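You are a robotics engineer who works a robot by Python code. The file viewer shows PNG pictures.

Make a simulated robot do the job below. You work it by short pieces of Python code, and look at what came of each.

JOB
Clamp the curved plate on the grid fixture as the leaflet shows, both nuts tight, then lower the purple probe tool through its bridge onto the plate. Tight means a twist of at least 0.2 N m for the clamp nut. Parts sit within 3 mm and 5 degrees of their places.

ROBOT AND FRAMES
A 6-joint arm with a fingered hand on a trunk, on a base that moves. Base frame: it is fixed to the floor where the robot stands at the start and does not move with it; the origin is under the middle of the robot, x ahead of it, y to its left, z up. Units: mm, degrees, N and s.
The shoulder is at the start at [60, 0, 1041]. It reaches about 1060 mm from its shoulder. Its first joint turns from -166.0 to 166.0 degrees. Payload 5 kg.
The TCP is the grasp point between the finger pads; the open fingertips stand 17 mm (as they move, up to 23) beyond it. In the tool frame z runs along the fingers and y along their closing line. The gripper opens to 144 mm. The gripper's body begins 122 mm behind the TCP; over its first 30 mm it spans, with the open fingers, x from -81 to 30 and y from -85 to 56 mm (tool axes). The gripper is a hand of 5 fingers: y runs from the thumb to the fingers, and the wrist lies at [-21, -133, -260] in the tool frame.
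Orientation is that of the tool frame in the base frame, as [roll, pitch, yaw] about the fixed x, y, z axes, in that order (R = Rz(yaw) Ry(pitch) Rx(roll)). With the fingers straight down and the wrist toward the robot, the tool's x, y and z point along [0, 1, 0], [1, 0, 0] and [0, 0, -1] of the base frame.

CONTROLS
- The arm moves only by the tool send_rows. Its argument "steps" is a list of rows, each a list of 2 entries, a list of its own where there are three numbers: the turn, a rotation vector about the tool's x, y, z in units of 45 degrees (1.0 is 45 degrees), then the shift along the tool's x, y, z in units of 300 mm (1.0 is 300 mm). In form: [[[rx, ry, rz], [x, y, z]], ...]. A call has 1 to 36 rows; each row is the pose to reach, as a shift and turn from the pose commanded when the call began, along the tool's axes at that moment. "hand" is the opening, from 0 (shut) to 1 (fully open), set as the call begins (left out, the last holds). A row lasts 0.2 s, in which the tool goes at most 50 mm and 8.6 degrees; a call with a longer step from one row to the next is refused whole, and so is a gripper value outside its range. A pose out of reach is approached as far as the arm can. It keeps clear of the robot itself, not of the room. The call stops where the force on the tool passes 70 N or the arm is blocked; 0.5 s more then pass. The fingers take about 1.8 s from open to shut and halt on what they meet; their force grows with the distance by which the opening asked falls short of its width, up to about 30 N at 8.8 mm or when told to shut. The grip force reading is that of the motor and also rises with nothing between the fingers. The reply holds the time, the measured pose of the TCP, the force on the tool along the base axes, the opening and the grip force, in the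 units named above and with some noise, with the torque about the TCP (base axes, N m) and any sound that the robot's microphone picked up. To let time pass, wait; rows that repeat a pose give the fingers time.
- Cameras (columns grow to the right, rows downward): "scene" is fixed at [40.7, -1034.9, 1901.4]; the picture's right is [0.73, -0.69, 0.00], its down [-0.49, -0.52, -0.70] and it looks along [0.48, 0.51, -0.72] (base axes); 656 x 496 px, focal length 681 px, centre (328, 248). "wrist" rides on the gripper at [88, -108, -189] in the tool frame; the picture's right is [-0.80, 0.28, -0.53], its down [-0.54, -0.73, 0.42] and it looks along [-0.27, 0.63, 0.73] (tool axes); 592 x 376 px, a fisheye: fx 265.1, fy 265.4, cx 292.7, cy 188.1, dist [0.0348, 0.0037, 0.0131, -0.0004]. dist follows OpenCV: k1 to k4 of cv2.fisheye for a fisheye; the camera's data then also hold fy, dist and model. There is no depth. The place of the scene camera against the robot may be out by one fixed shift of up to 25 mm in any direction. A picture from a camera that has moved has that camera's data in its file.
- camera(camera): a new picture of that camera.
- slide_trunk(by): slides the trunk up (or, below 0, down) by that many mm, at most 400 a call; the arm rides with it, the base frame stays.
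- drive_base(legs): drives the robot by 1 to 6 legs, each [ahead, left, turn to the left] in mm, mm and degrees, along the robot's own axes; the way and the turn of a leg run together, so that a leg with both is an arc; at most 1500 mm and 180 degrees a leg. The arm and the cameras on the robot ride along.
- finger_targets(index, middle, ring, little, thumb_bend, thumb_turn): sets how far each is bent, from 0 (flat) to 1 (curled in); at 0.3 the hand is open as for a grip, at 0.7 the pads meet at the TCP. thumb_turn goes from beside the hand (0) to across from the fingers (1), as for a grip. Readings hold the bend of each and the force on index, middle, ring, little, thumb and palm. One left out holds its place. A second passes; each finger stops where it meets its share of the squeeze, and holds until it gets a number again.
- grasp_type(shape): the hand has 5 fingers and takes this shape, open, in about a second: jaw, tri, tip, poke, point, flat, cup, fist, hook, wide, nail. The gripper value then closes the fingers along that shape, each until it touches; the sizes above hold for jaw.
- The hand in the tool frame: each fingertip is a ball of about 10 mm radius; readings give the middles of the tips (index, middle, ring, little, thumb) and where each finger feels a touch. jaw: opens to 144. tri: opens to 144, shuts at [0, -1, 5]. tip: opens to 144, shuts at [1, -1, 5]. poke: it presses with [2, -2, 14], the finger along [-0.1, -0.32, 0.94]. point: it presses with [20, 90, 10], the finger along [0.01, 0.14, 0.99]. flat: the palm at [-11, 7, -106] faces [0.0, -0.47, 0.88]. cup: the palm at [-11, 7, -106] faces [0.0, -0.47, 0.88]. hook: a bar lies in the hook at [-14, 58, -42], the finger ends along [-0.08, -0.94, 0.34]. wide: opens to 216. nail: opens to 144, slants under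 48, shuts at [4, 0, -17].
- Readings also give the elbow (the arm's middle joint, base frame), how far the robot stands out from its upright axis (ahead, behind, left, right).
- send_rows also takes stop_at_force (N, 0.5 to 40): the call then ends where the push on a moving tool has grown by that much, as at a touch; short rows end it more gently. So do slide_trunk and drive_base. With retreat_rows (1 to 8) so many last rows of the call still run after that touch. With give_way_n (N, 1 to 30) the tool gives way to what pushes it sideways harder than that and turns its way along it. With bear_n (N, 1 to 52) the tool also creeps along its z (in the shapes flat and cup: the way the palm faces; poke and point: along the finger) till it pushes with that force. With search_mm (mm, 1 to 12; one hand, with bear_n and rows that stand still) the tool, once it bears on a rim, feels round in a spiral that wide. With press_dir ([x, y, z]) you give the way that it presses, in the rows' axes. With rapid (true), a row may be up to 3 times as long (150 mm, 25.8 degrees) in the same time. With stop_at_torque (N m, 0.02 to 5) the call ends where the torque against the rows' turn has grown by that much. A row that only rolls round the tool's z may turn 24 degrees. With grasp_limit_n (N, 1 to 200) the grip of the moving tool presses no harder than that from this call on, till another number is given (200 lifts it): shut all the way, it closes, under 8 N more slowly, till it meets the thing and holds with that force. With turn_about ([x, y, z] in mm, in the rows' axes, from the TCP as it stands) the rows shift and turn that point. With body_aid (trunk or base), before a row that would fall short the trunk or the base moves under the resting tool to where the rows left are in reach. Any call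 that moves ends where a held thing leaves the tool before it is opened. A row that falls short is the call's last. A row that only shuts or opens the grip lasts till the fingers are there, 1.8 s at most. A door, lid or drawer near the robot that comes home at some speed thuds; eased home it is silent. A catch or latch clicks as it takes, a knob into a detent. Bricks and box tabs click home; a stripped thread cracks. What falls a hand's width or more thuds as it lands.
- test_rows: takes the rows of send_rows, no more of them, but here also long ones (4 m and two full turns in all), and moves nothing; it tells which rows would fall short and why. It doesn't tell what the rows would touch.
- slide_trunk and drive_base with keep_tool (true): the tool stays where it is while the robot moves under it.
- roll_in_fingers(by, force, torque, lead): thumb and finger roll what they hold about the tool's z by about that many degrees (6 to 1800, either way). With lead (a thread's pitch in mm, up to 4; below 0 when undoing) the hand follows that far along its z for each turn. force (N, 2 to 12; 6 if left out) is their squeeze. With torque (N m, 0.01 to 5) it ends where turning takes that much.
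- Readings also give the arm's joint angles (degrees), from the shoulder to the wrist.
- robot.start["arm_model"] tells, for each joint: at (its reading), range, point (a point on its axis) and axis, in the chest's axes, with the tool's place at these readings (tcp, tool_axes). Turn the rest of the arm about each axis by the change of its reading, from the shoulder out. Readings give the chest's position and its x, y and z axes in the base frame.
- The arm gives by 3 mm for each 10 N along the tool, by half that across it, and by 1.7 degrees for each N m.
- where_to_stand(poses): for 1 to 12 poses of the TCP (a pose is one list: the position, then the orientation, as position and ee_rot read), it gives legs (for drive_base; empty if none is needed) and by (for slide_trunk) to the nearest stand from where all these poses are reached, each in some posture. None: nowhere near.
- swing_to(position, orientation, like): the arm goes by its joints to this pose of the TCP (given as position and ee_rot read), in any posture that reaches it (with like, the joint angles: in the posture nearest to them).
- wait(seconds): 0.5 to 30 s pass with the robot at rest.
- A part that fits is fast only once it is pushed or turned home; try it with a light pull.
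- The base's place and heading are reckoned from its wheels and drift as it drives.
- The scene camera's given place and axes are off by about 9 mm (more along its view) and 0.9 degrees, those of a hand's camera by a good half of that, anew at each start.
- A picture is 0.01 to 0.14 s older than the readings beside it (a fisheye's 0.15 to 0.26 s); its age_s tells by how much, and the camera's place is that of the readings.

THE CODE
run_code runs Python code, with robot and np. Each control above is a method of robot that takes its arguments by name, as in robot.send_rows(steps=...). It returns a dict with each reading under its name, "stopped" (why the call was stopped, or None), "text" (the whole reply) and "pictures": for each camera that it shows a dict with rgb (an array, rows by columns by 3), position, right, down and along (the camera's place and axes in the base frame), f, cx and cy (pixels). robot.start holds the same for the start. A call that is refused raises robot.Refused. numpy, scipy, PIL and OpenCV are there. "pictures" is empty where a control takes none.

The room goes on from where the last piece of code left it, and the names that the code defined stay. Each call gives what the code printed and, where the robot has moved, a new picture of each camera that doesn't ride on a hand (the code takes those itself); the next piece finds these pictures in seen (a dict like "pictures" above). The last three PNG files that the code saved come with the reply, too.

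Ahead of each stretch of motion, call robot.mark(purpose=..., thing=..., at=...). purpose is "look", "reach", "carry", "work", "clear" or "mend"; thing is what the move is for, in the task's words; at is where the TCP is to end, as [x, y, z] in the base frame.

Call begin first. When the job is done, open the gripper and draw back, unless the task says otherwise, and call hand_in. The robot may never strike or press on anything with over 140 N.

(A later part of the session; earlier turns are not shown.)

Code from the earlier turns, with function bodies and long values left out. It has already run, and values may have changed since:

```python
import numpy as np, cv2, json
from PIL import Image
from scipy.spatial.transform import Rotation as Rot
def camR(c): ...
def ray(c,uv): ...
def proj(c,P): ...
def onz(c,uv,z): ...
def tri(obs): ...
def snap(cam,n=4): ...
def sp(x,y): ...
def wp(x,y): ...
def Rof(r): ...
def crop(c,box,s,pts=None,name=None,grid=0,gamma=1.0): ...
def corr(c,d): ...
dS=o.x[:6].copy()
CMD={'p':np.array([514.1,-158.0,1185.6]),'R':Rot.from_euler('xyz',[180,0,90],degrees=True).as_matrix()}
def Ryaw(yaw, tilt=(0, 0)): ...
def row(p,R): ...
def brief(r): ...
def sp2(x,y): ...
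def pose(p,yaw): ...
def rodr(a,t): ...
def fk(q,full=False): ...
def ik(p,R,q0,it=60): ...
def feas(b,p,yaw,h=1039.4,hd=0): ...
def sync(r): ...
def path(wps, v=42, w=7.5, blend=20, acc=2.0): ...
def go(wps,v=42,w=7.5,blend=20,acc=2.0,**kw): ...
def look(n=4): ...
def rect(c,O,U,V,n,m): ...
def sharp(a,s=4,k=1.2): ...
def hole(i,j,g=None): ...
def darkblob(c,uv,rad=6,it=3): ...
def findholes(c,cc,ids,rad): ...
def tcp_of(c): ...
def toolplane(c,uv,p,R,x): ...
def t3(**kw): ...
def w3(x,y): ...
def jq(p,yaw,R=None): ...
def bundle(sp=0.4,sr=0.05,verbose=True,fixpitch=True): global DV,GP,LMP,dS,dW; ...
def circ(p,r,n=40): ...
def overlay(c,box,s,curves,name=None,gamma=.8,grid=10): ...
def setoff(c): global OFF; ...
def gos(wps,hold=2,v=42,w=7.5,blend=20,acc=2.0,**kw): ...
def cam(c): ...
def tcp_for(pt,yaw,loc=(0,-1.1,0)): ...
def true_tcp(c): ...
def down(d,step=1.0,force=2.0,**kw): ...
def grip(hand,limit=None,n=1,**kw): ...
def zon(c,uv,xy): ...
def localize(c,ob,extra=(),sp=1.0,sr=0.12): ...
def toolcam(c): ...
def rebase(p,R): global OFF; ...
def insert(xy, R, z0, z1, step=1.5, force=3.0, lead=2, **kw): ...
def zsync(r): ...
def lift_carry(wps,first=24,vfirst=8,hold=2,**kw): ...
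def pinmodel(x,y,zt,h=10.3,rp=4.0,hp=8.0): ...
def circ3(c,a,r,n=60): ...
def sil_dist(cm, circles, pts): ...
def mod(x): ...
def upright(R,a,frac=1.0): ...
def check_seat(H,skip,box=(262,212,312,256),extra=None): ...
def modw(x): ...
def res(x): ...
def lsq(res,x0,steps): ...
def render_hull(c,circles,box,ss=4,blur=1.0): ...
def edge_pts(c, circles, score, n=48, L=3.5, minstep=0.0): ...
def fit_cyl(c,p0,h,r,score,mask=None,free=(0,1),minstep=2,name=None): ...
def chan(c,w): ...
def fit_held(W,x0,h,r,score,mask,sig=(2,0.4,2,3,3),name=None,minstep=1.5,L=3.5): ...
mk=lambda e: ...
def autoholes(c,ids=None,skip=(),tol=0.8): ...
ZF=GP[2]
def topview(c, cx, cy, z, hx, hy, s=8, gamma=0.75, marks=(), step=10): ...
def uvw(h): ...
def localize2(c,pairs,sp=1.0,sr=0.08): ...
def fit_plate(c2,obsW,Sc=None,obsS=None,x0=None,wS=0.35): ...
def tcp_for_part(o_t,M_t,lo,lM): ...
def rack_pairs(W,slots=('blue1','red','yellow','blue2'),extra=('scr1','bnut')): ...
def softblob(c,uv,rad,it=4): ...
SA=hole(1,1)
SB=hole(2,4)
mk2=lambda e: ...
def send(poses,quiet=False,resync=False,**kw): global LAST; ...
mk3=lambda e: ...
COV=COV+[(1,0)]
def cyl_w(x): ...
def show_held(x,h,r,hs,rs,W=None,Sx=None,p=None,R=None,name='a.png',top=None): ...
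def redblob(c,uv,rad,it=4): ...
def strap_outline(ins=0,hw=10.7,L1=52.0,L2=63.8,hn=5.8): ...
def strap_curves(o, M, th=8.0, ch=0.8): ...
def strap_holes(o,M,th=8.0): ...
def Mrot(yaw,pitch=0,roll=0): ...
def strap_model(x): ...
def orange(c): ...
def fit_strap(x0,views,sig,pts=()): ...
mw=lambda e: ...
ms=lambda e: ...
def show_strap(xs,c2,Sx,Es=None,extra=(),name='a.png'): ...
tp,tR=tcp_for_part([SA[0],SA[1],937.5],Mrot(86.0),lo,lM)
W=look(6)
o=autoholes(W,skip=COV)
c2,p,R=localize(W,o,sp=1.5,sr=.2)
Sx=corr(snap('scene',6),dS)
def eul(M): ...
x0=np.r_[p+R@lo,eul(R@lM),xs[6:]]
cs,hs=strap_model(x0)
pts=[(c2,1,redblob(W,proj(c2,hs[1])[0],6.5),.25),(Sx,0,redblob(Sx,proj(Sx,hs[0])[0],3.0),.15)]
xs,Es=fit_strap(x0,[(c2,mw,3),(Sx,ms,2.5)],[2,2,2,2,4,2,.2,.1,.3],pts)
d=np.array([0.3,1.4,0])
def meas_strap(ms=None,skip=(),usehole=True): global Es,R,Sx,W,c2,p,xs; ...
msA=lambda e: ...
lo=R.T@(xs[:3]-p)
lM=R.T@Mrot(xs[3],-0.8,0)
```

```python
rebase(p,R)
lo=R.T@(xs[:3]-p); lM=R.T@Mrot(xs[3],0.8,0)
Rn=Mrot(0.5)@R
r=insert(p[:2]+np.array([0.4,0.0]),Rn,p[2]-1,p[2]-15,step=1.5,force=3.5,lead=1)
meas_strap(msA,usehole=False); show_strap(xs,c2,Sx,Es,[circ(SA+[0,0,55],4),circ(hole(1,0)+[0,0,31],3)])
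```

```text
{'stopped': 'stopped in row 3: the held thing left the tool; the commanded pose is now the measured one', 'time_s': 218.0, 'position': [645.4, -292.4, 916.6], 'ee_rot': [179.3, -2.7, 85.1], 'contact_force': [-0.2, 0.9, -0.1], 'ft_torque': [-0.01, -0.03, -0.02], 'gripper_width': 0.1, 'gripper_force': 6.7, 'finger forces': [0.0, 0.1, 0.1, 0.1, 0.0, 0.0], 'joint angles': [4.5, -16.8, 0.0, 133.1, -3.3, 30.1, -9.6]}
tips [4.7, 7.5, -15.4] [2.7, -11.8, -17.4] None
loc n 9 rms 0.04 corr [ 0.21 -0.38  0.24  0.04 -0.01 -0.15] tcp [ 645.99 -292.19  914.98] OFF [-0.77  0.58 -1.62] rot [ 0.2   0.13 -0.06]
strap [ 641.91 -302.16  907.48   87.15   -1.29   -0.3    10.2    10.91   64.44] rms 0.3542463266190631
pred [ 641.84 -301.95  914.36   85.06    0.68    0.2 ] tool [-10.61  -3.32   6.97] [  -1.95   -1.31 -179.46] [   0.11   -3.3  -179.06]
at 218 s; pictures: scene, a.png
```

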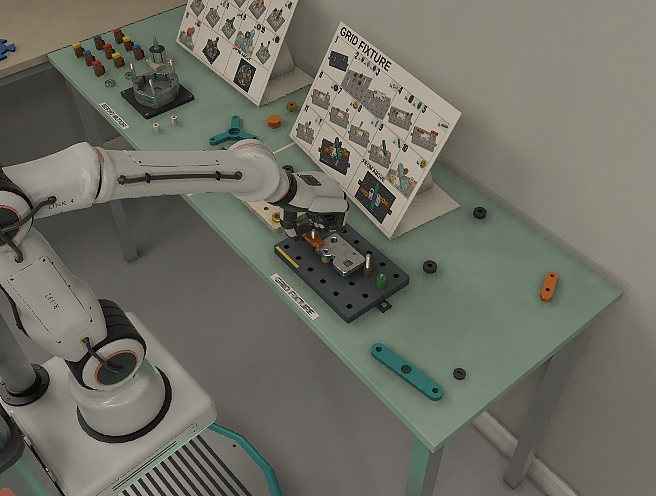

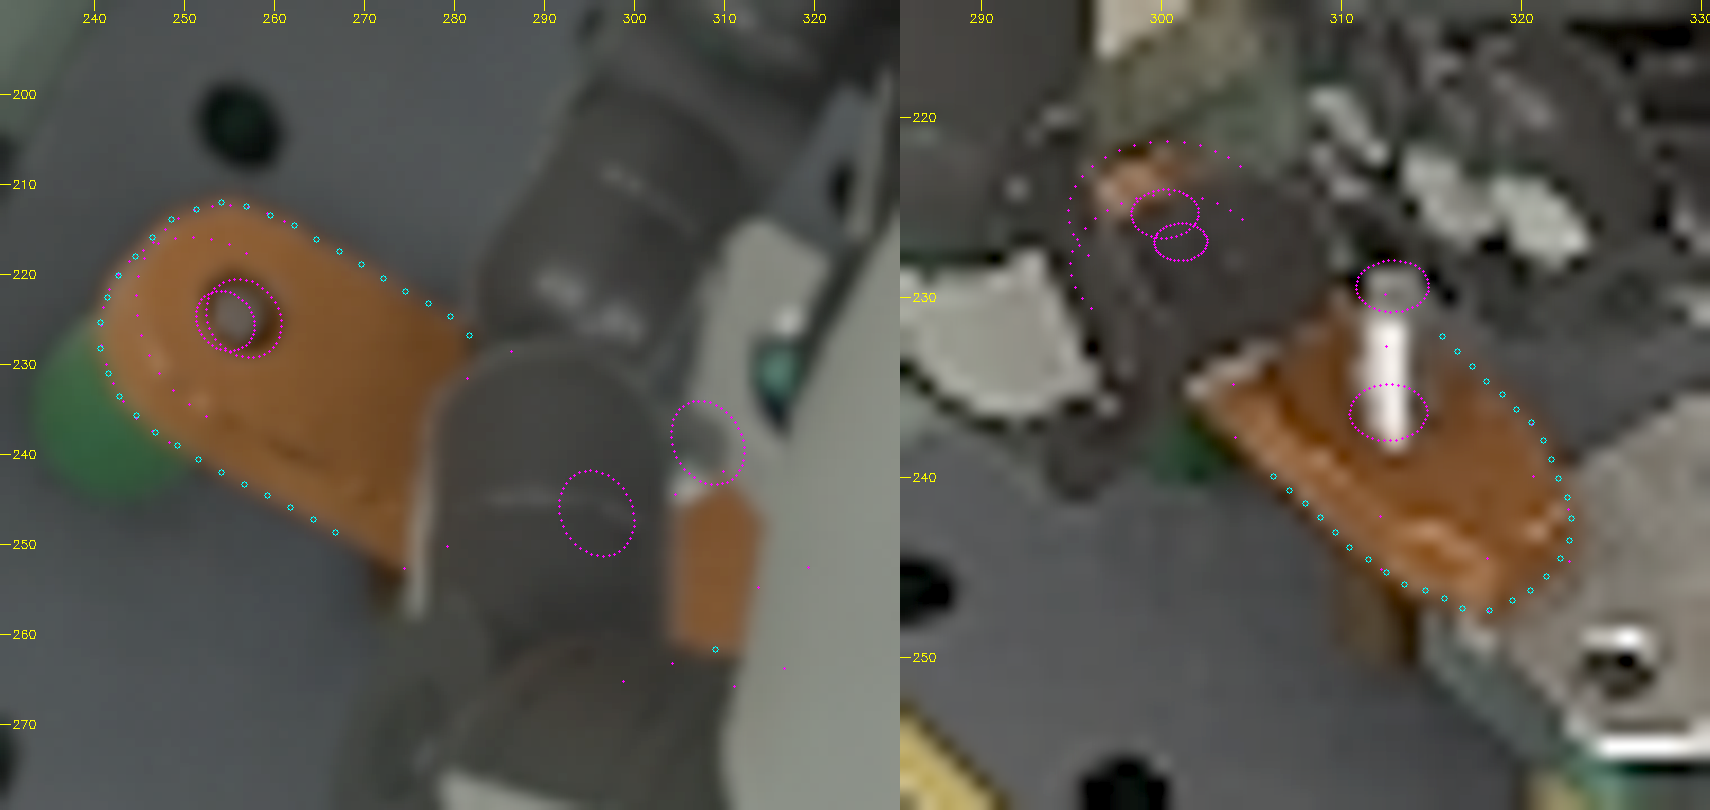

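```python
x0=np.r_[SA[0],SA[1],905.5,86,0,0,10.2,10.85,64.4]
u=proj(Sx,strap_model(x0)[1][0])[0]
mw2=lambda e:e[0]<275 or (304<e[0]<311 and e[1]>258)
xs,Es=fit_strap(x0,[(c2,mw2,3),(Sx,lambda e:msA(e-u),2.5)],[1.5,1.5,4,2,4,2,.1,.1,.2])
show_strap(xs,c2,Sx,Es,[circ(SA+[0,0,55],4),circ(hole(1,0)+[0,0,33],3)])
# reach tests for strap B
for z in (880,900,940,950,960):
    print(z,jq([915,-683,z],22),jq([674,-440,z],-94))
```

```text
strap [ 642.12 -302.54  906.76   86.32   -0.3    -0.4    10.23   10.95   64.39] rms 0.1559373612799564
880 (array([ 22.93,  52.27,  45.35, -48.85,  68.34,  36.91]), np.float64(0.0)) (array([ 12.64,  35.41,  73.46, -57.78, 137.77, 119.1 ]), np.float64(0.0))
900 (array([ 22.93,  52.18,  42.72, -49.01,  71.23,  34.39]), np.float64(0.0)) (array([ 12.63,  34.63,  71.85, -61.33, 142.45, 115.38]), np.float64(0.0))
940 (array([ 22.93,  53.1 ,  35.55, -49.85,  78.02,  28.7 ]), np.float64(0.0)) (array([ 12.63,  33.51,  67.98, -71.04, 154.1 , 105.35]), np.float64(0.0))
950 (array([ 22.93,  53.66,  33.16, -50.22,  80.04,  27.05]), np.float64(0.0)) (array([ 12.63,  33.32,  66.87, -74.47, 157.9 , 101.83]), np.float64(0.0))
960 (array([ 22.93,  54.45,  30.36, -50.68,  82.29,  25.24]), np.float64(0.0)) (array([ 12.63,  33.18,  65.69, -78.75, 162.49,  97.47]), np.float64(0.0))
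at 218 s; pictures: a.png
```

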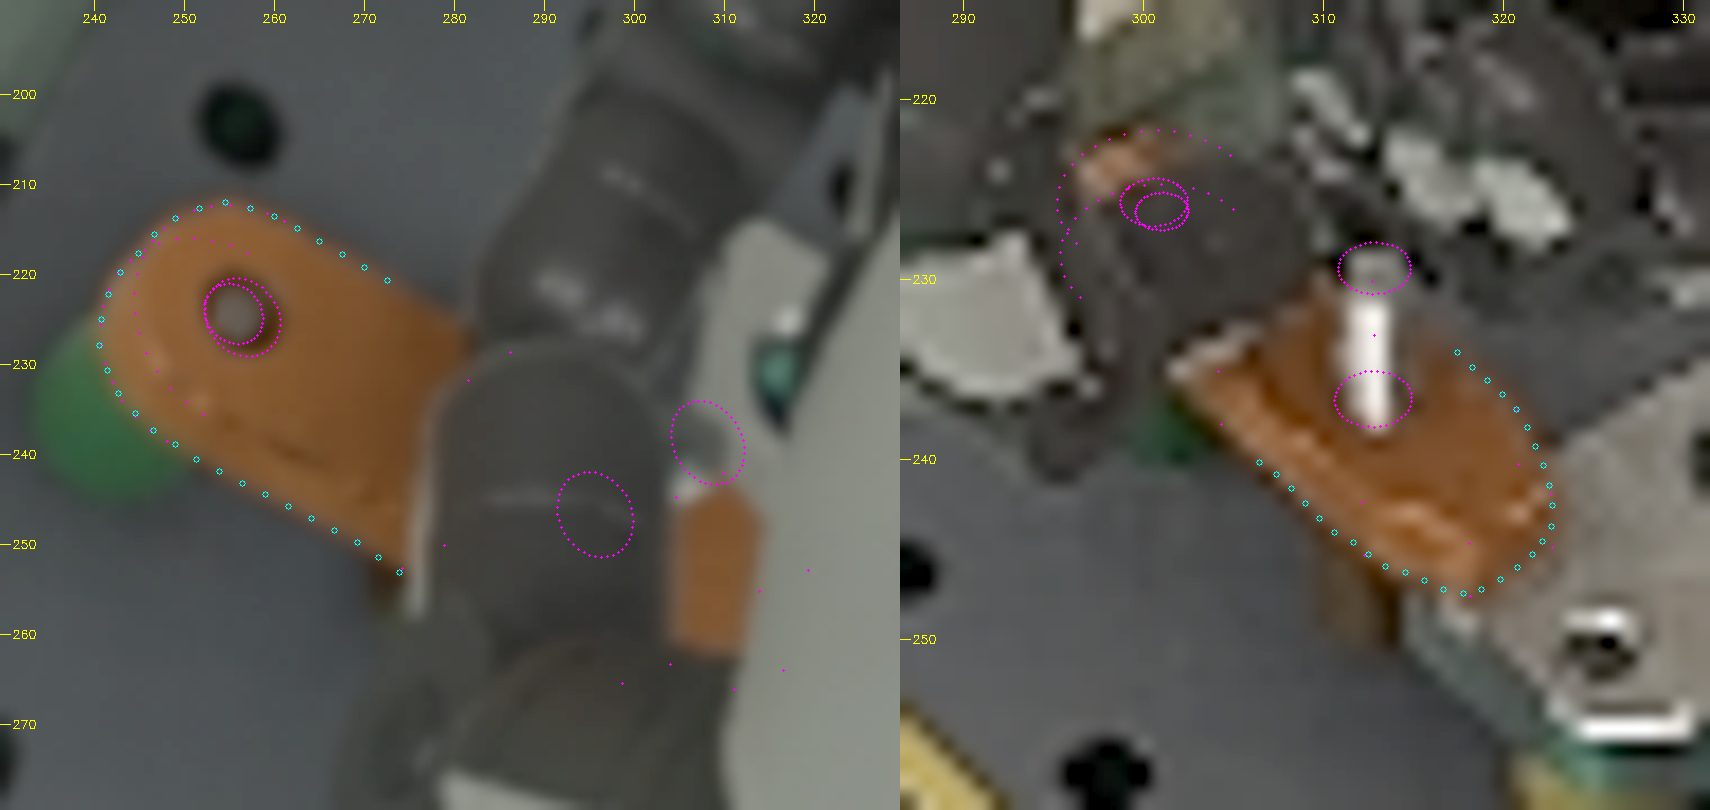

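```python
rebase(p,R)
robot.mark(purpose='clear',thing='first orange strap',at=[646,-292,975])
r=robot.slide_trunk(by=60); LAST=r; brief(r); CH=np.array(r['chest position']); print(CH)
CMD['p']=CMD['p']+[0,0,60]
sB=np.array([[942.71,-672.79,872.3],[906.0,-687.72,872.3]])+[1.2,0.4,-2.6]
dH=sB[0]-sB[1]; dH/=np.linalg.norm(dH); yw=np.degrees(np.arctan2(dH[1],dH[0]))
PL=np.array([1.5,-2.0,0]); gp=sB[1]+13.5*dH; tg=tcp_for([gp[0],gp[1],886],yw,PL)
print(yw,tg,jq(tg,yw))
robot.mark(purpose='reach',thing='second orange strap',at=[tg[0],tg[1],860.5])
gos([([700,-460,970],Ryaw(65)),([tg[0]-20,tg[1]+15,925],Ryaw(yw+2)),(tg,Ryaw(yw))],blend=30,hand=0.24)
W=look(6); cc=cam(W); Sx=corr(snap('scene',6),dS)
Image.fromarray(W['rgb']).save('b.png')
overlay(cc,(220,190,320,300),9,[circ(sB[0],4),circ(sB[1],4.7)],'a.png',.7)
```

```text
{'stopped': None, 'time_s': 219.3, 'position': [644.9, -293.0, 975.5], 'ee_rot': [179.3, -2.7, 85.1], 'contact_force': [0.6, -0.2, 0.2], 'ft_torque': [0.06, 0.0, -0.02], 'gripper_width': 0.1, 'gripper_force': 15.6, 'finger forces': [0.1, 0.1, 0.1, 0.1, 0.0, 0.0], 'joint angles': [4.6, -16.8, 0.0, 133.3, -3.2, 30.0, -9.7]}
[ 126.8 -288.5 1031.3]
22.13163313318518 [ 919.07 -684.65  886.  ] (array([ 22.95,  54.79,  48.7 , -48.88,  62.15,  42.41]), np.float64(0.0))
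{'stopped': None, 'time_s': 223.7, 'position': [918.3, -685.9, 885.1], 'ee_rot': [-179.8, -0.1, 22.5], 'contact_force': [-0.9, 0.2, 0.1], 'ft_torque': [-0.02, -0.02, 0.01], 'gripper_width': 34.4, 'gripper_force': 0.1, 'finger forces': [0.0, 0.0, 0.0, 0.0, 0.0, 0.0], 'joint angles': [23.2, 54.0, 0.0, 49.8, -48.3, 61.4, 42.3]}
at 224 s; pictures: scene, b.png, a.png
```

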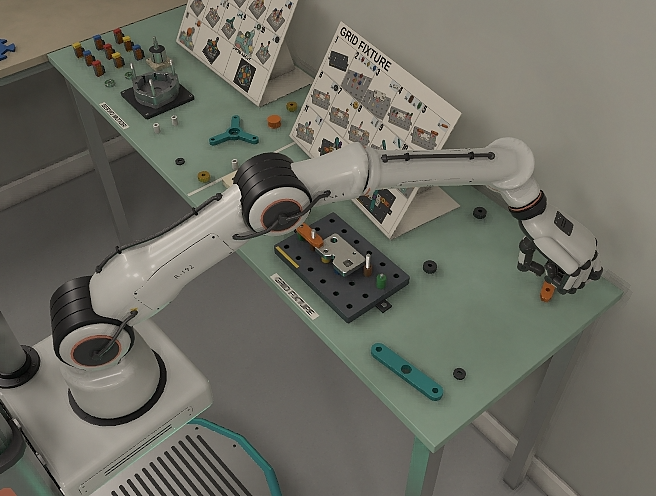

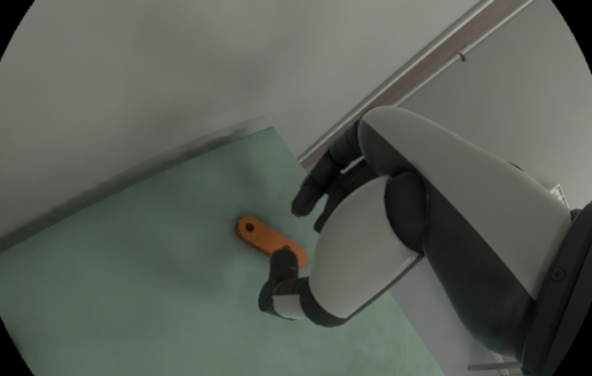

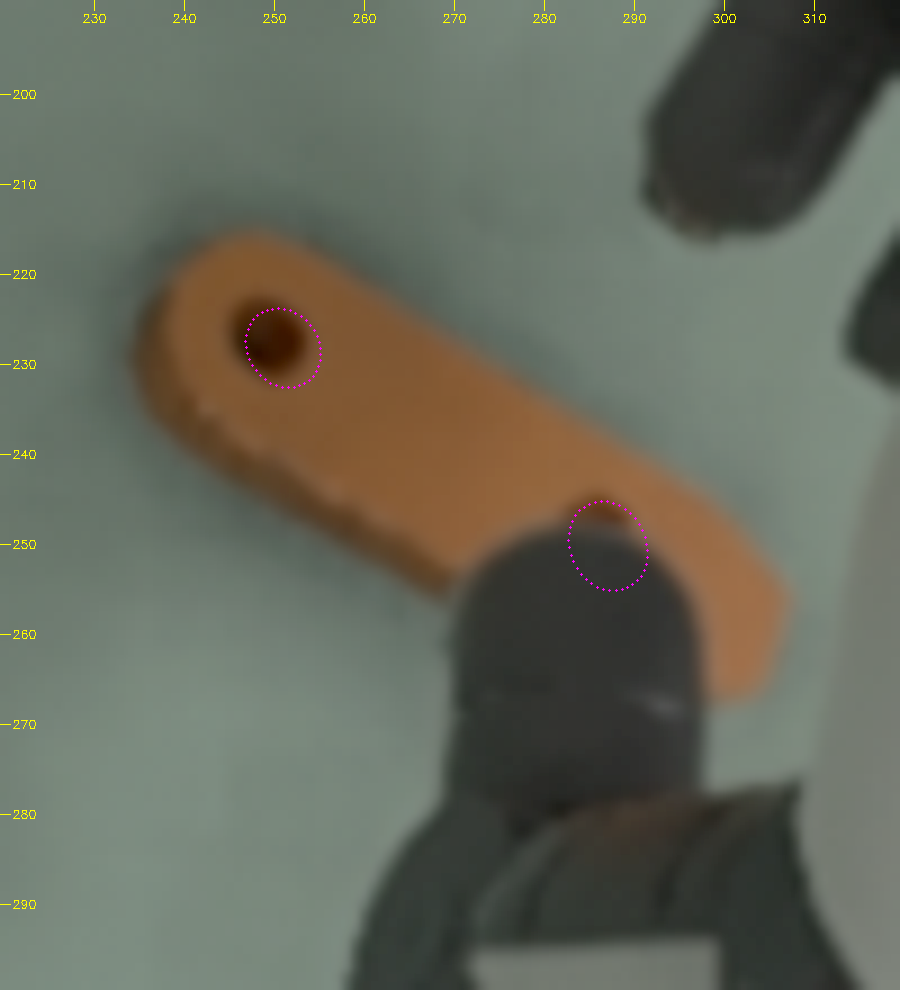

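```python
def strap_on_table(W,x0,mask,holes=(1,),name='a.png'):
    cc=cam(W); p,R=true_tcp(cc)
    cs,hs=strap_model(np.array(x0))
    pts=[(cc,k,redblob(W,proj(cc,hs[k])[0],6.5),.12) for k in holes]
    xs,Es=fit_strap(x0,[(cc,mask,3.5)],[5,5,5,3,.15,.15,.3,.1,.3],pts)
    cs,hs=strap_model(xs); print('holes in tool',(hs-p)@R,'tcp',p,'OFF',p-CMD['p'])
    M=Mrot(*xs[3:6]); cv=[cs[1],cs[2],circ([0,0,0],4.3)@M.T+hs[0],circ([0,0,0],3.8)@M.T+hs[1]]
    A=overlay(cc,(225,190,325,285),10,cv,None,.7)
    for e in Es[0]: cv2.circle(A,(int((e[0]-225+.5)*10),int((e[1]-190+.5)*10)),3,(0,255,255),1)
    Image.fromarray(A).save(name)
    return xs,hs,p,R
xs,hs,p,R=strap_on_table(W,[sB[1][0]+1,sB[1][1],861,yw,0,0,10.0,10.9,64.4],lambda e:not(266<e[0]<299.5 and e[1]>246))
us=redblob(Sx,proj(Sx,sB[1])[0],3.2); print(us,onz(Sx,us,869.7),hs)
```

```text
strap [ 908.24 -688.45  857.59   22.26    0.02    0.01   10.37   10.9    64.26] rms 0.2774904659762645
holes in tool [[-10.15  -1.17  16.37]
 [ 29.85  -1.01  16.47]] tcp [ 918.05 -685.69  883.05] OFF [-1.02 -1.04 -2.95]
[547.37 289.33] [[ 908.09 -687.83  869.7 ]] [[ 908.24 -688.45  866.66]
 [ 945.26 -673.3   866.64]]
at 224 s; pictures: a.png
```

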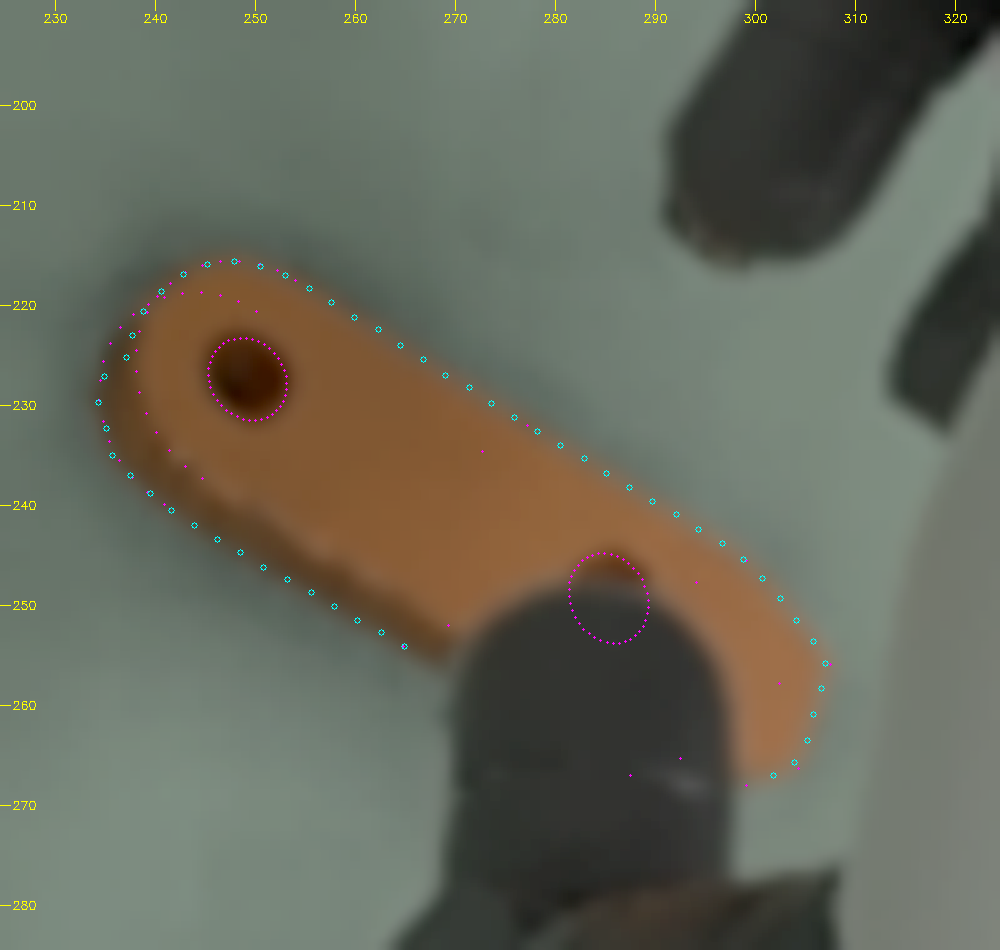

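```python
p=p+[0,0,3.0]; hs=hs+[0,0,3.0]; rebase(p,R)
Rn=Ryaw(xs[3]); tg=hs[0]-Rn@np.array([-12.7,-1.9,-8.6])
gos([(tg+[0,0,12],Rn),(tg,Rn)],v=8,blend=5,hold=2,stop_at_force=3)
W=look(8); cc=cam(W); p,R=true_tcp(cc)
def holes_flat(W,guess):
    cc=cam(W); p,R=true_tcp(cc); uv=[redblob(W,proj(cc,p+R@np.array(g))[0],7) for g in guess]
    z=p[2]+8; q=np.array([onz(cc,u,z)[0] for u in uv]); s=40/np.linalg.norm(q[0]-q[1]); q=cc['position']+(q-cc['position'])*s
    print('holes tool',(q-p)@R,'uv',uv); return q,p,R
q,p,R=holes_flat(W,[[-12.7,-1.9,-8.6],[27.3,-1.9,-8.6]])
xs,hs,p,R=strap_on_table(W,[q[0][0],q[0][1],q[0][2]-9,xs[3],0,0,10.3,10.9,64.3],lambda e:e[0]<311 and not(266<e[0]<299.5 and e[1]>244),holes=(0,1))
```

```text
{'stopped': None, 'time_s': 225.7, 'position': [920.5, -687.8, 861.7], 'ee_rot': [-179.9, 0.4, 21.9], 'contact_force': [-0.2, 0.2, -0.6], 'ft_torque': [0.03, 0.01, 0.0], 'gripper_width': 34.4, 'gripper_force': 0.1, 'finger forces': [0.1, 0.1, 0.0, 0.0, 0.1, 0.0], 'joint angles': [22.9, 56.0, 0.0, 49.6, -49.5, 60.5, 44.7]}
holes tool [[-12.66  -1.46  -7.3 ]
 [ 27.34  -1.57  -7.64]] uv [array([301.87, 244.45]), array([263.7 , 220.73])]
strap [ 908.27 -690.36  858.21   22.23    0.01    0.03   10.75   10.9    64.26] rms 0.2752883032233326
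holes in tool [[-12.73  -1.45  -7.18]
 [ 27.27  -1.67  -7.51]] tcp [ 920.57 -686.98  860.37] OFF [-0.14 -1.59 -0.69]
at 226 s; pictures: scene, a.png
```

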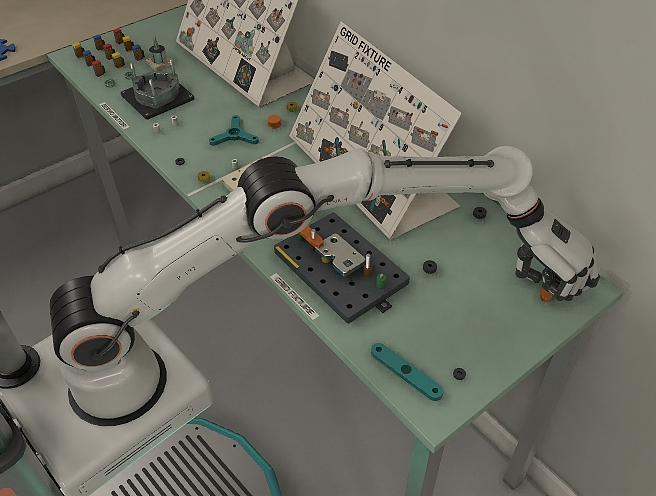

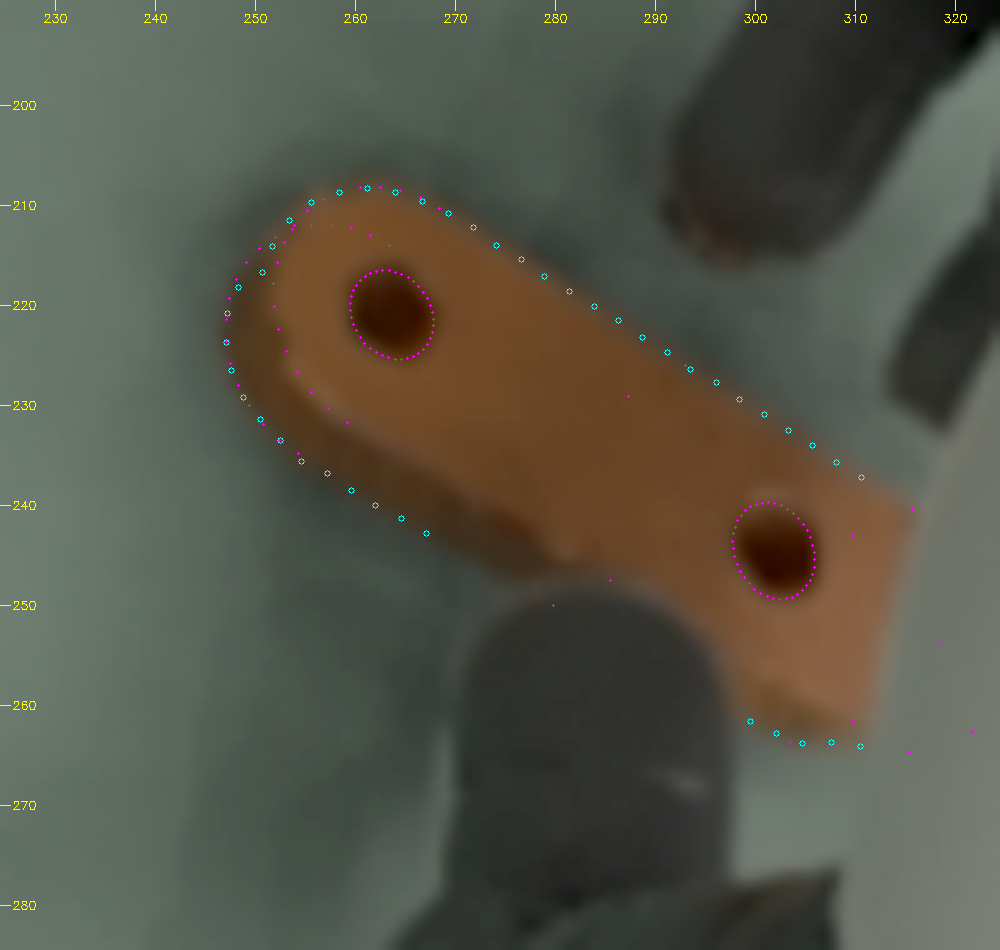

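```python
rebase(p,R)
send([(p+[0,0,-2.1],R)]*2)
W=look(8)
q,p,R=holes_flat(W,[[-12.7,-1.9,-9.3],[27.3,-1.9,-9.3]]); print(p)
```

```text
{'stopped': None, 'time_s': 226.2, 'position': [921.8, -685.6, 859.7], 'ee_rot': [-179.9, 0.4, 21.9], 'contact_force': [-0.4, -0.7, 0.5], 'ft_torque': [0.02, 0.0, 0.01], 'gripper_width': 34.4, 'gripper_force': 0.1, 'finger forces': [0.0, 0.1, 0.0, 0.0, 0.0, 0.1], 'joint angles': [22.8, 56.2, 0.0, 49.6, -49.6, 60.4, 44.8]}
holes tool [[-13.49  -1.04  -8.18]
 [ 26.51  -1.05  -8.47]] uv [array([303.34, 244.24]), array([265.23, 220.42])]
[ 920.92 -686.6   859.31]
at 226 s; pictures: scene
```

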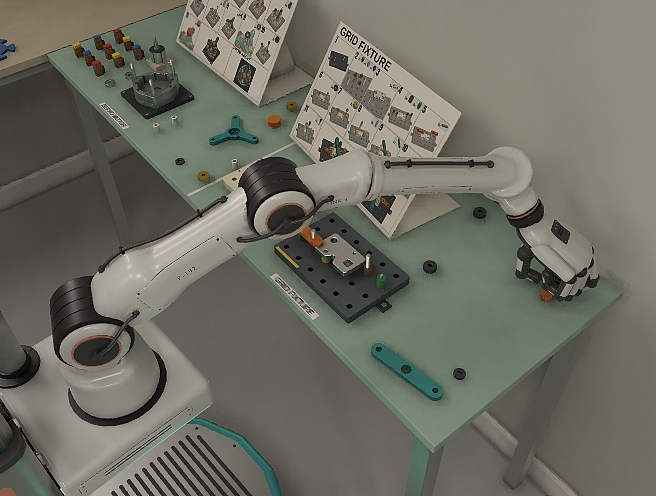

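```python
q_=CMD['p']+[0,0,-1.0]
r=send([(q_,CMD['R'])]*7,hand=0,grasp_limit_n=15); print(r['fingertips'][0],r['fingertips'][4],r['touch'])
W=look(8); cc=cam(W); p,R=true_tcp(cc); print(p)
overlay(toolcam(W),(220,180,330,280),9,[circ([26.5,-2,-9.3],3.8),circ([-13.5,-2,-9.3],4.3)],'a.png',.6)
q,p,R=holes_flat(W,[[-13.5,-1.9,-9.3],[26.5,-1.9,-9.3]])
```

```text
{'stopped': None, 'time_s': 228.1, 'position': [921.5, -685.2, 860.1], 'ee_rot': [-179.9, 0.4, 21.9], 'contact_force': [0.4, -2.2, 2.7], 'ft_torque': [0.02, 0.01, 0.01], 'gripper_width': 13.1, 'gripper_force': 10.5, 'finger forces': [9.2, 0.0, 0.1, 0.0, 8.9, 0.1], 'joint angles': [22.8, 56.1, 0.0, 49.8, -49.6, 60.3, 45.0]}
[3.8, 16.3, -15.5] [3.1, -22.2, -18.1] [[-0.8, 8.3, -8.1], None, None, None, [0.1, -13.8, -8.2]]
[ 920.63 -686.24  859.71]
holes tool [[-16.21   0.7   -0.71]
 [ 23.78   1.7   -0.98]] uv [array([301.43, 246.17]), array([264.93, 222.33])]
at 228 s; pictures: scene, a.png
```

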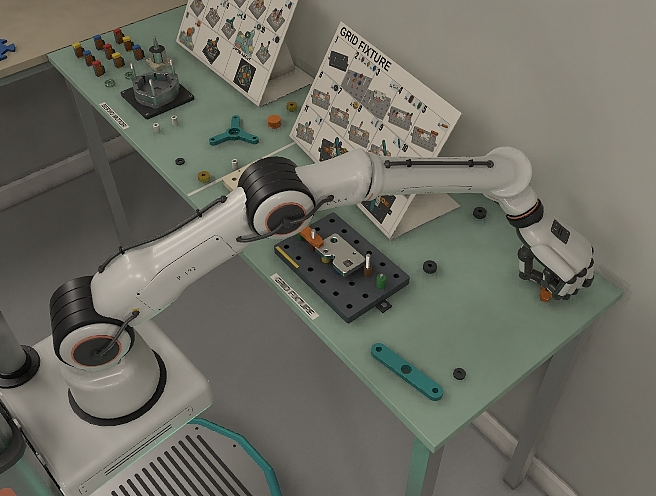

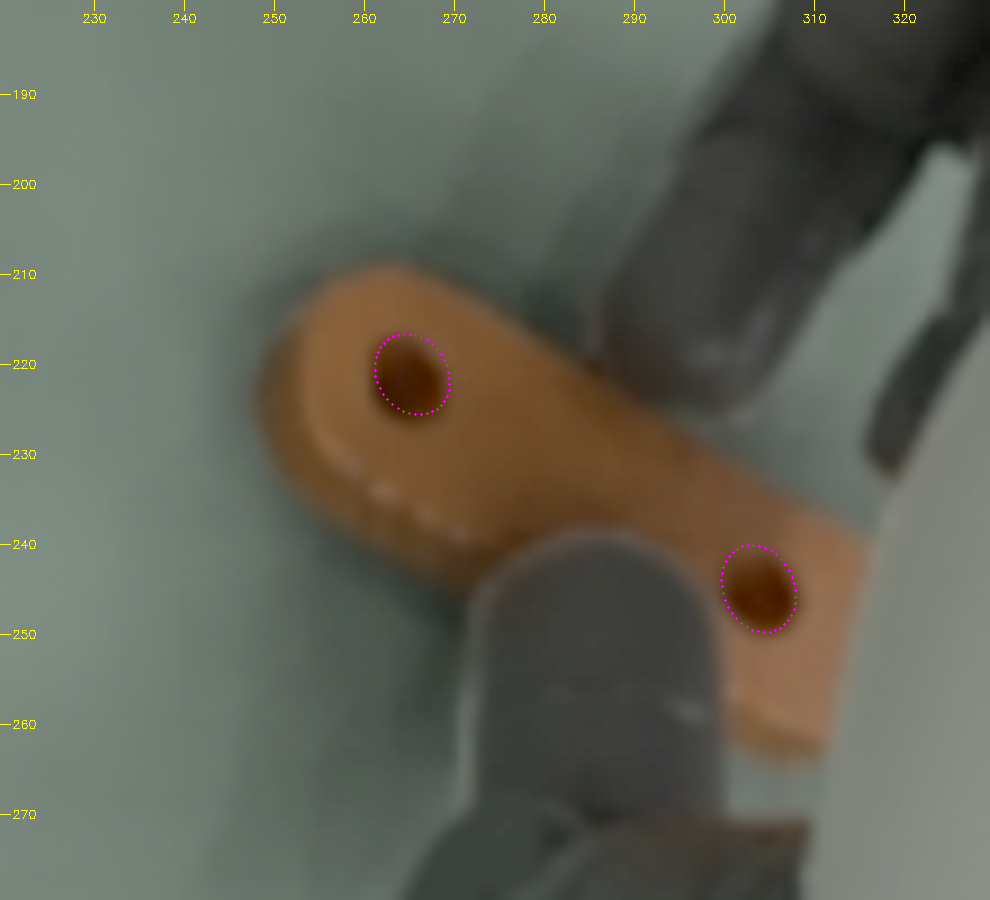

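```python
tgB=np.array([SB[0],SB[1],943])-Ryaw(-94)@np.array([-13.3,-2.5,0.5])
robot.mark(purpose='carry',thing='second orange strap',at=[tgB[0],tgB[1],ZF+26])
p0=CMD['p'].copy()
r=send([(p0+[0,0,z],CMD['R']) for z in (2,6,12,20,20)])
print(r['fingertips'][0],r['fingertips'][4],r['touch'])
W=look(); 
overlay(toolcam(W),(220,180,330,280),9,[circ([26.5,-2,-9.3],3.8),circ([-13.5,-2,-9.3],4.3)],'a.png',.6)
for yy,pp in ((-20,[800,-600,945]),(-60,[720,-520,950]),(-94,[685,-470,950]),(-94,tgB)): print(jq(pp,yy))
print(robot.test_rows(steps=[row([800,-600,945],Ryaw(-20)),row([720,-520,950],Ryaw(-60)),row([685,-470,950],Ryaw(-94)),row(tgB,Ryaw(-94)),row(tgB-[0,0,40],Ryaw(-94))])['text'])
```

```text
{'stopped': None, 'time_s': 229.5, 'position': [921.2, -684.7, 878.5], 'ee_rot': [-179.9, 0.4, 21.9], 'contact_force': [-0.5, 0.4, -0.5], 'ft_torque': [0.01, 0.03, -0.02], 'gripper_width': 11.7, 'gripper_force': 15.2, 'finger forces': [11.8, 0.0, 0.0, 0.0, 12.3, 0.1], 'joint angles': [22.8, 54.9, 0.0, 49.1, -49.4, 62.1, 43.1]}
[4.7, 14.2, -15.8] [2.8, -20.8, -16.1] [[-1.8, 8.1, -8.9], None, None, None, [-2.2, -13.9, -5.6]]
(array([ 15.63,  40.14,  65.34, -66.66,  96.23,  73.7 ]), np.float64(0.0))
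(array([ 12.91,  38.27,  67.68, -70.06, 127.34,  92.72]), np.float64(0.0))
(array([ 14.99,  38.35,  67.54, -63.36, 143.13, 112.4 ]), np.float64(0.0))
(array([ 12.51,  34.76,  74.22, -57.57, 137.59, 119.37]), np.float64(0.0))
every row is in reach
fingertips at the last pose, as now bent (base frame): [[657.0, -439.0, 919.0], [675.0, -425.0, 986.0], [679.0, -401.0, 996.0], [682.0, -384.0, 1004.0], [692.0, -441.0, 921.0]]
at 229 s; pictures: scene, a.png
```

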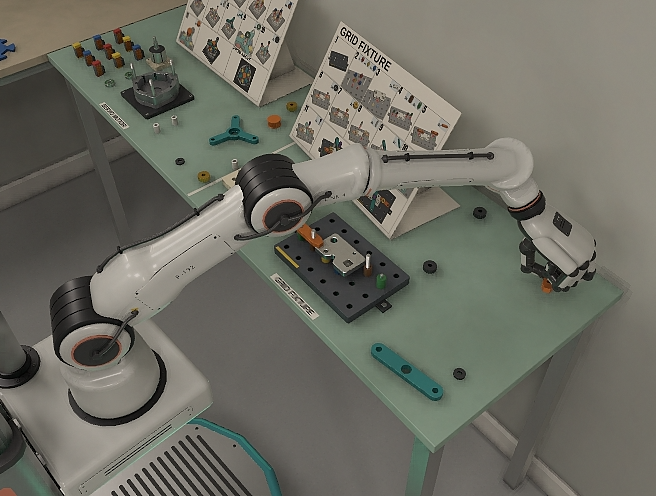

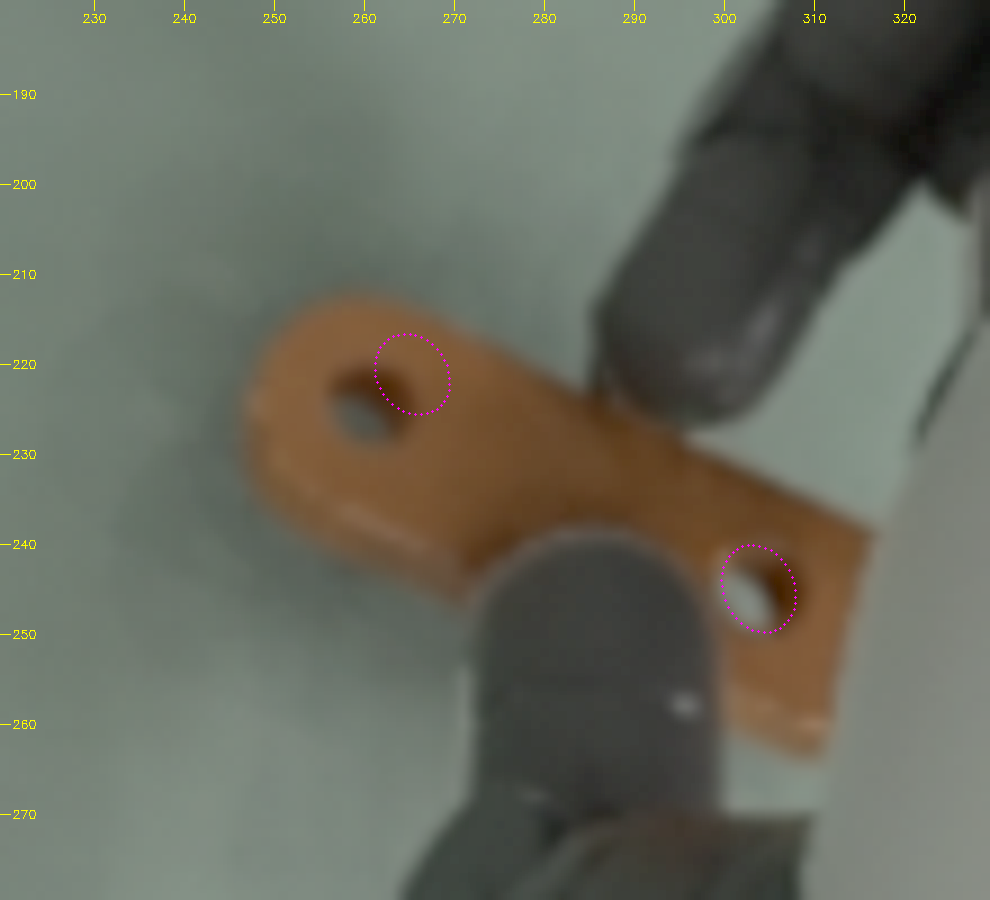

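```python
def strap_in_hand(W,lo,pitch,mask=mw,holes=(0,1),name='a.png',sig=(2,2,2,2,8,1.5)):
    tc=toolcam(W)
    # work in a frame with z up: flip the tool frame about x
    F=np.diag([1,-1,-1.]); t2=dict(tc)
    for k in ('position','right','down','along'): t2[k]=F@tc[k]
    x0=np.r_[F@np.array(lo),0,pitch,0,10.3,10.9,64.3]; cs,hs=strap_model(x0)
    d=dict(W); d['rgb']=np.repeat(np.clip(orange(W)*2+20,0,255)[...,None],3,2)
    pts=[(t2,k,softblob(d,proj(t2,hs[k])[0],6.3),.3) for k in holes]; pts=[q for q in pts if q[2] is not None]
    xs,Es=fit_strap(x0,[(t2,mask,3.5)],list(sig)+[.1,.1,.2],pts)
    cs,hs=strap_model(xs); M=Mrot(*xs[3:6]); cv=[cs[1],cs[2],circ([0,0,0],4.3)@M.T+hs[0],circ([0,0,0],3.8)@M.T+hs[1]]
    A=overlay(t2,(225,190,325,285),10,cv,None,.6)
    for e in Es[0]: cv2.circle(A,(int((e[0]-225+.5)*10),int((e[1]-190+.5)*10)),3,(0,255,255),1)
    Image.fromarray(A).save(name)
    lo=F@xs[:3]; lM=F@M; print('lo',lo,'top at pivot',(lo+lM@[10.5,0,10.3])); return lo,lM
lo,lM=strap_in_hand(W,[-14,-2.5,0],11)
```

```text
strap [-14.88   0.01  -5.15   1.79   5.24  -5.15  10.26  11.    64.29] rms 0.6951092664781919
lo [-14.88  -0.01   5.15] top at pivot [-3.52 -1.29 -4.11]
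at 229 s; pictures: a.png
```

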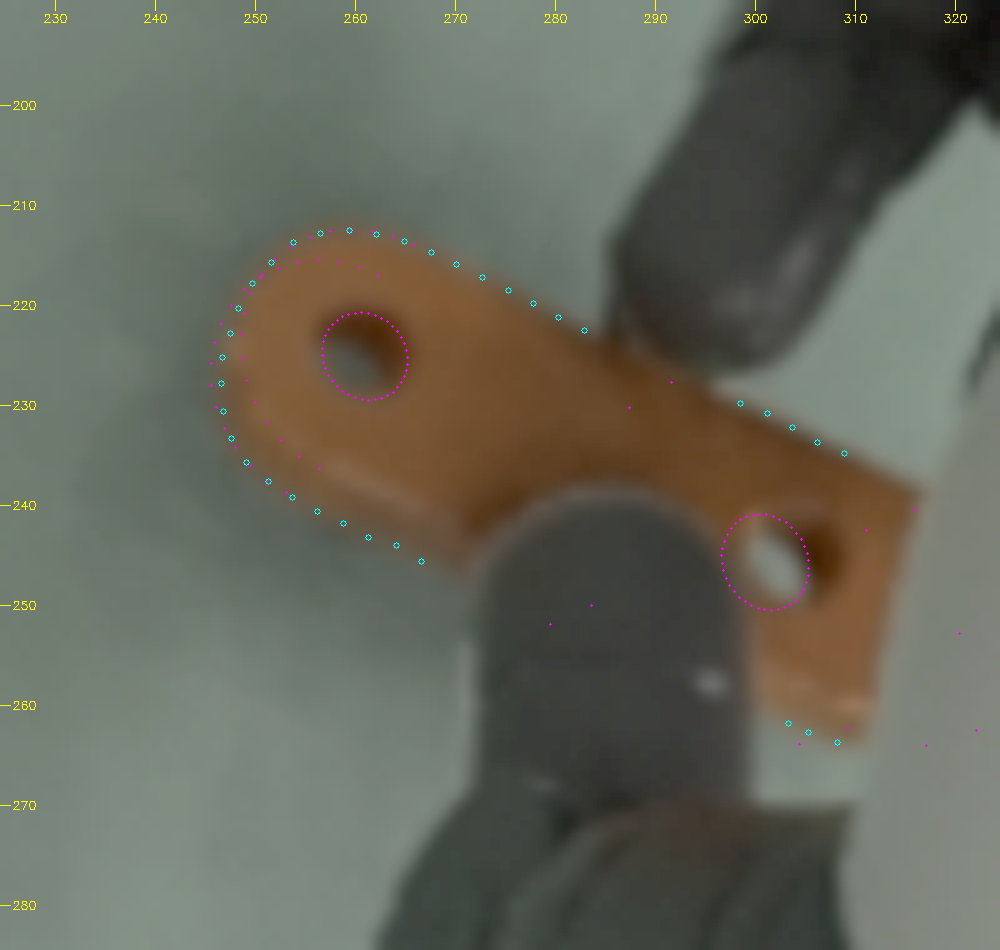

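```python
def strap_in_hand(W,lo,pitch,uv,mask=mw,name='a.png',sig=(2,1,2,2,8,4)):
    tc=toolcam(W); F=np.diag([1,-1,-1.]); t2=dict(tc)
    for k in ('position','right','down','along'): t2[k]=F@tc[k]
    x0=np.r_[F@np.array(lo),0,pitch,0,10.3,10.9,64.3]
    pts=[(t2,k,np.array(u),.3) for k,u in uv.items()]
    xs,Es=fit_strap(x0,[(t2,mask,3.5)],list(sig)+[.1,.1,.2],pts)
    cs,hs=strap_model(xs); M=Mrot(*xs[3:6]); cv=[cs[1],cs[2],circ([0,0,0],4.3)@M.T+hs[0],circ([0,0,0],3.8)@M.T+hs[1]]
    A=overlay(t2,(225,190,325,285),10,cv,None,.6)
    for e in Es[0]: cv2.circle(A,(int((e[0]-225+.5)*10),int((e[1]-190+.5)*10)),3,(0,255,255),1)
    Image.fromarray(A).save(name)
    lo=F@xs[:3]; lM=F@M; print('lo',lo,'top at pivot',(lo+lM@[10.5,0,10.3])); return lo,lM
lo,lM=strap_in_hand(W,[-14,-2.5,0],11,{0:(304.2,244.8),1:(261.0,224.7)})
```

```text
strap [-14.69   2.88   2.16   0.11  12.49  -0.49  10.33  10.95  64.3 ] rms 0.20905792198123613
lo [-14.69  -2.88  -2.16] top at pivot [-2.21 -2.99 -9.95]
at 229 s; pictures: a.png
```

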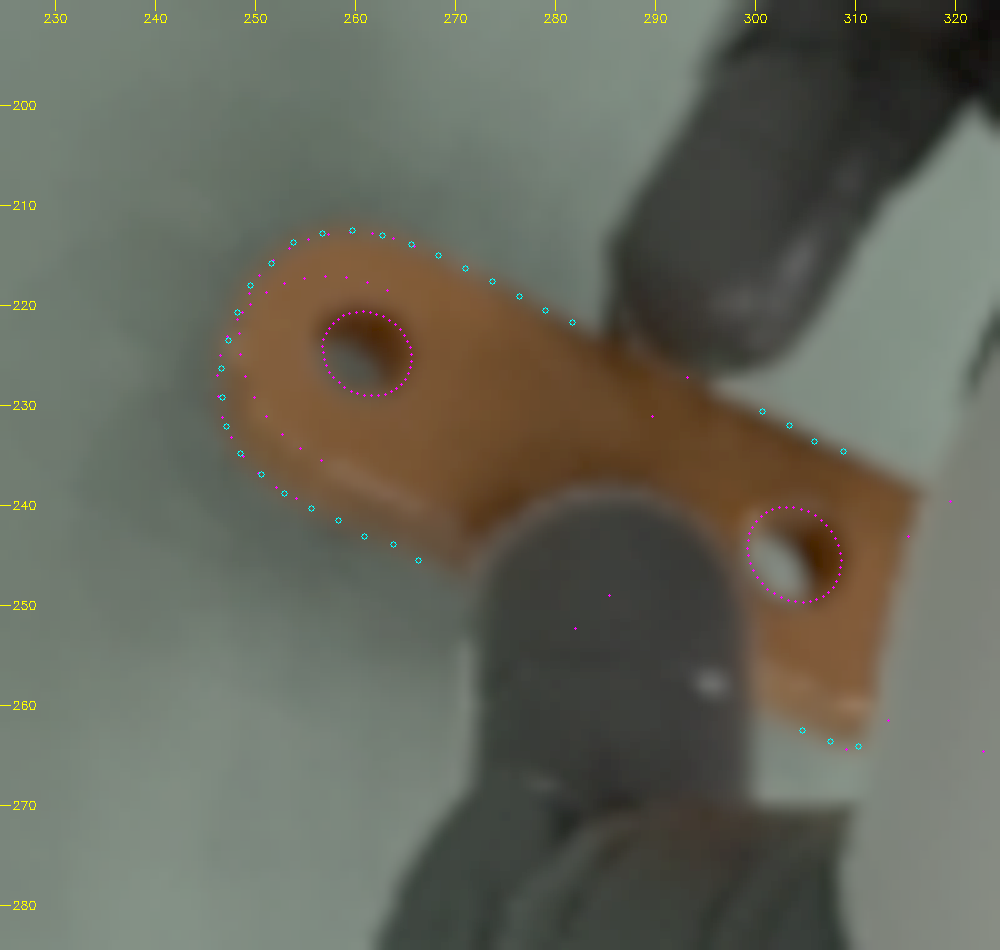

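```python
tp,tR=tcp_for_part([SB[0],SB[1],945],Mrot(-94),lo,lM)
def Rs(y): return Mrot(y)@lM.T
wps=[([880,-660,925],Mrot(10,6)@lM.T),([790,-595,945],Rs(-25)),([705,-500,955],Rs(-75)),(tp,tR)]
print(tp,jq(tp,0,tR),jq(tp-[0,0,40],0,tR))
t_=robot.test_rows(steps=[row(*w) for w in wps]+[row(tp-[0,0,40],tR)])['text']; print(t_)
if t_.startswith('every row'):
    gos(wps,v=30,w=6,blend=30,acc=3)
    print(LAST['touch'])
    W=look(6); o=autoholes(W,skip=COV); c2,p,R=localize(W,o,sp=1.5,sr=.2)
    Sx=corr(snap('scene',6),dS)
    Image.fromarray(W['rgb']).save('b.png')
    x0=np.r_[p+R@lo,eul(R@lM),10.3,10.9,64.3]; print(x0)
    show_strap(x0,c2,Sx,None,[circ(SB+[0,0,55],4),circ(hole(2,5)+[0,0,33],3)])
```

```text
[ 670.76 -439.38  946.04] (array([  7.64,  33.64,  77.  , -62.12, 133.83, 131.72]), np.float64(0.0)) (array([  7.64,  35.74,  79.47, -56.94, 126.25, 137.68]), np.float64(0.0))
every row is in reach
fingertips at the last pose, as now bent (base frame): [[657.0, -437.0, 922.0], [675.0, -408.0, 985.0], [680.0, -383.0, 988.0], [682.0, -365.0, 992.0], [692.0, -439.0, 924.0]]
{'stopped': 'stopped in row 8: the held thing left the tool; the commanded pose is now the measured one', 'time_s': 231.4, 'position': [839.8, -631.8, 936.5], 'ee_rot': [-179.9, -10.4, -6.2], 'contact_force': [-0.3, -0.5, -0.3], 'ft_torque': [-0.04, 0.01, -0.03], 'gripper_width': 0.0, 'gripper_force': 6.8, 'finger forces': [0.1, 0.0, 0.0, 0.1, 0.1, 0.0], 'joint angles': [18.6, 34.6, 0.0, 76.0, -59.6, 68.0, 81.4]}
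Traceback (most recent call last):
  File "code123", line 8, in <module>
    print(LAST['touch'])
          ~~~~^^^^^^^^^
KeyError: 'touch'
at 231 s; pictures: scene
```

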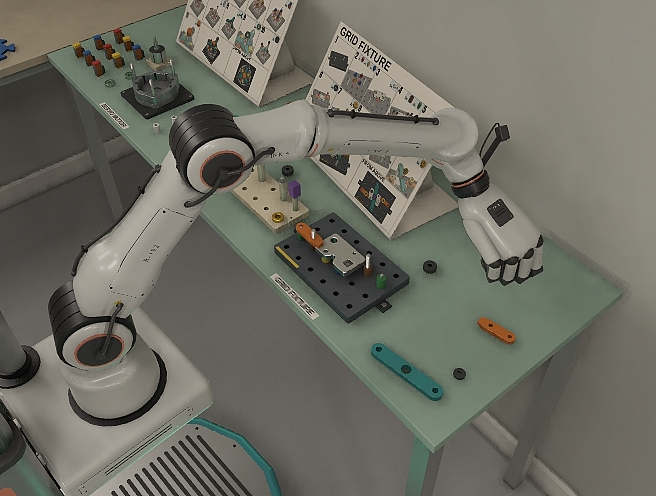

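```python
print(LAST['text'])
Sx=corr(snap('scene',8),dS); W=look(6)
c_=onz(Sx,np.array([497,331.]),870)[0]; print(c_)
A=topview(Sx,c_[0],c_[1],871,45,55,s=8); B=crop(Sx,(470,308,526,353),16,gamma=.8)
Image.fromarray(np.hstack([A,B])).save('a.png'); Image.fromarray(W['rgb']).save('b.png')
```

```text
time_s: 231.4
position: [839.8, -631.8, 936.5]
ee_rot: [-179.9, -10.4, -6.2]
contact_force: [-0.3, -0.5, -0.3]
ft_torque: [-0.04, 0.01, -0.03]
gripper_width: 0.0
gripper_force: 6.8
shape: nail
bend: [0.75, 0.93, 0.95, 0.96, 0.57, 1.0]
finger forces: [0.1, 0.0, 0.0, 0.1, 0.1, 0.0]
fingertips: [[4.7, 8.8, -14.8], [-13.6, -6.1, -66.6], [-34.7, -9.9, -78.5], [-50.5, -10.3, -88.3], [3.1, -10.8, -16.8]]
joint angles: [18.6, 34.6, 0.0, 76.0, -59.6, 68.0, 81.4]
elbow: [408.2, -364.6, 1299.0]
joints allow a turn about the tool's z of: [50.0, -50.0]
trunk travel left (down, up): [-440.0, 150.0]
robot x, y, heading: [123.9, -286.0, -0.2]
stands out: [793.0, 319.0, 319.0, 412.0]
chest position: [128.8, -290.2, 1030.8]
chest axes: [[1.0, 0.0008, -0.0017], [-0.0008, 1.0, 0.0006], [0.0017, -0.0006, 1.0]]
stopped in row 8: the held thing left the tool; the commanded pose is now the measured one
[ 756.22 -682.79  870.  ]
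at 231 s; pictures: a.png, b.png
```

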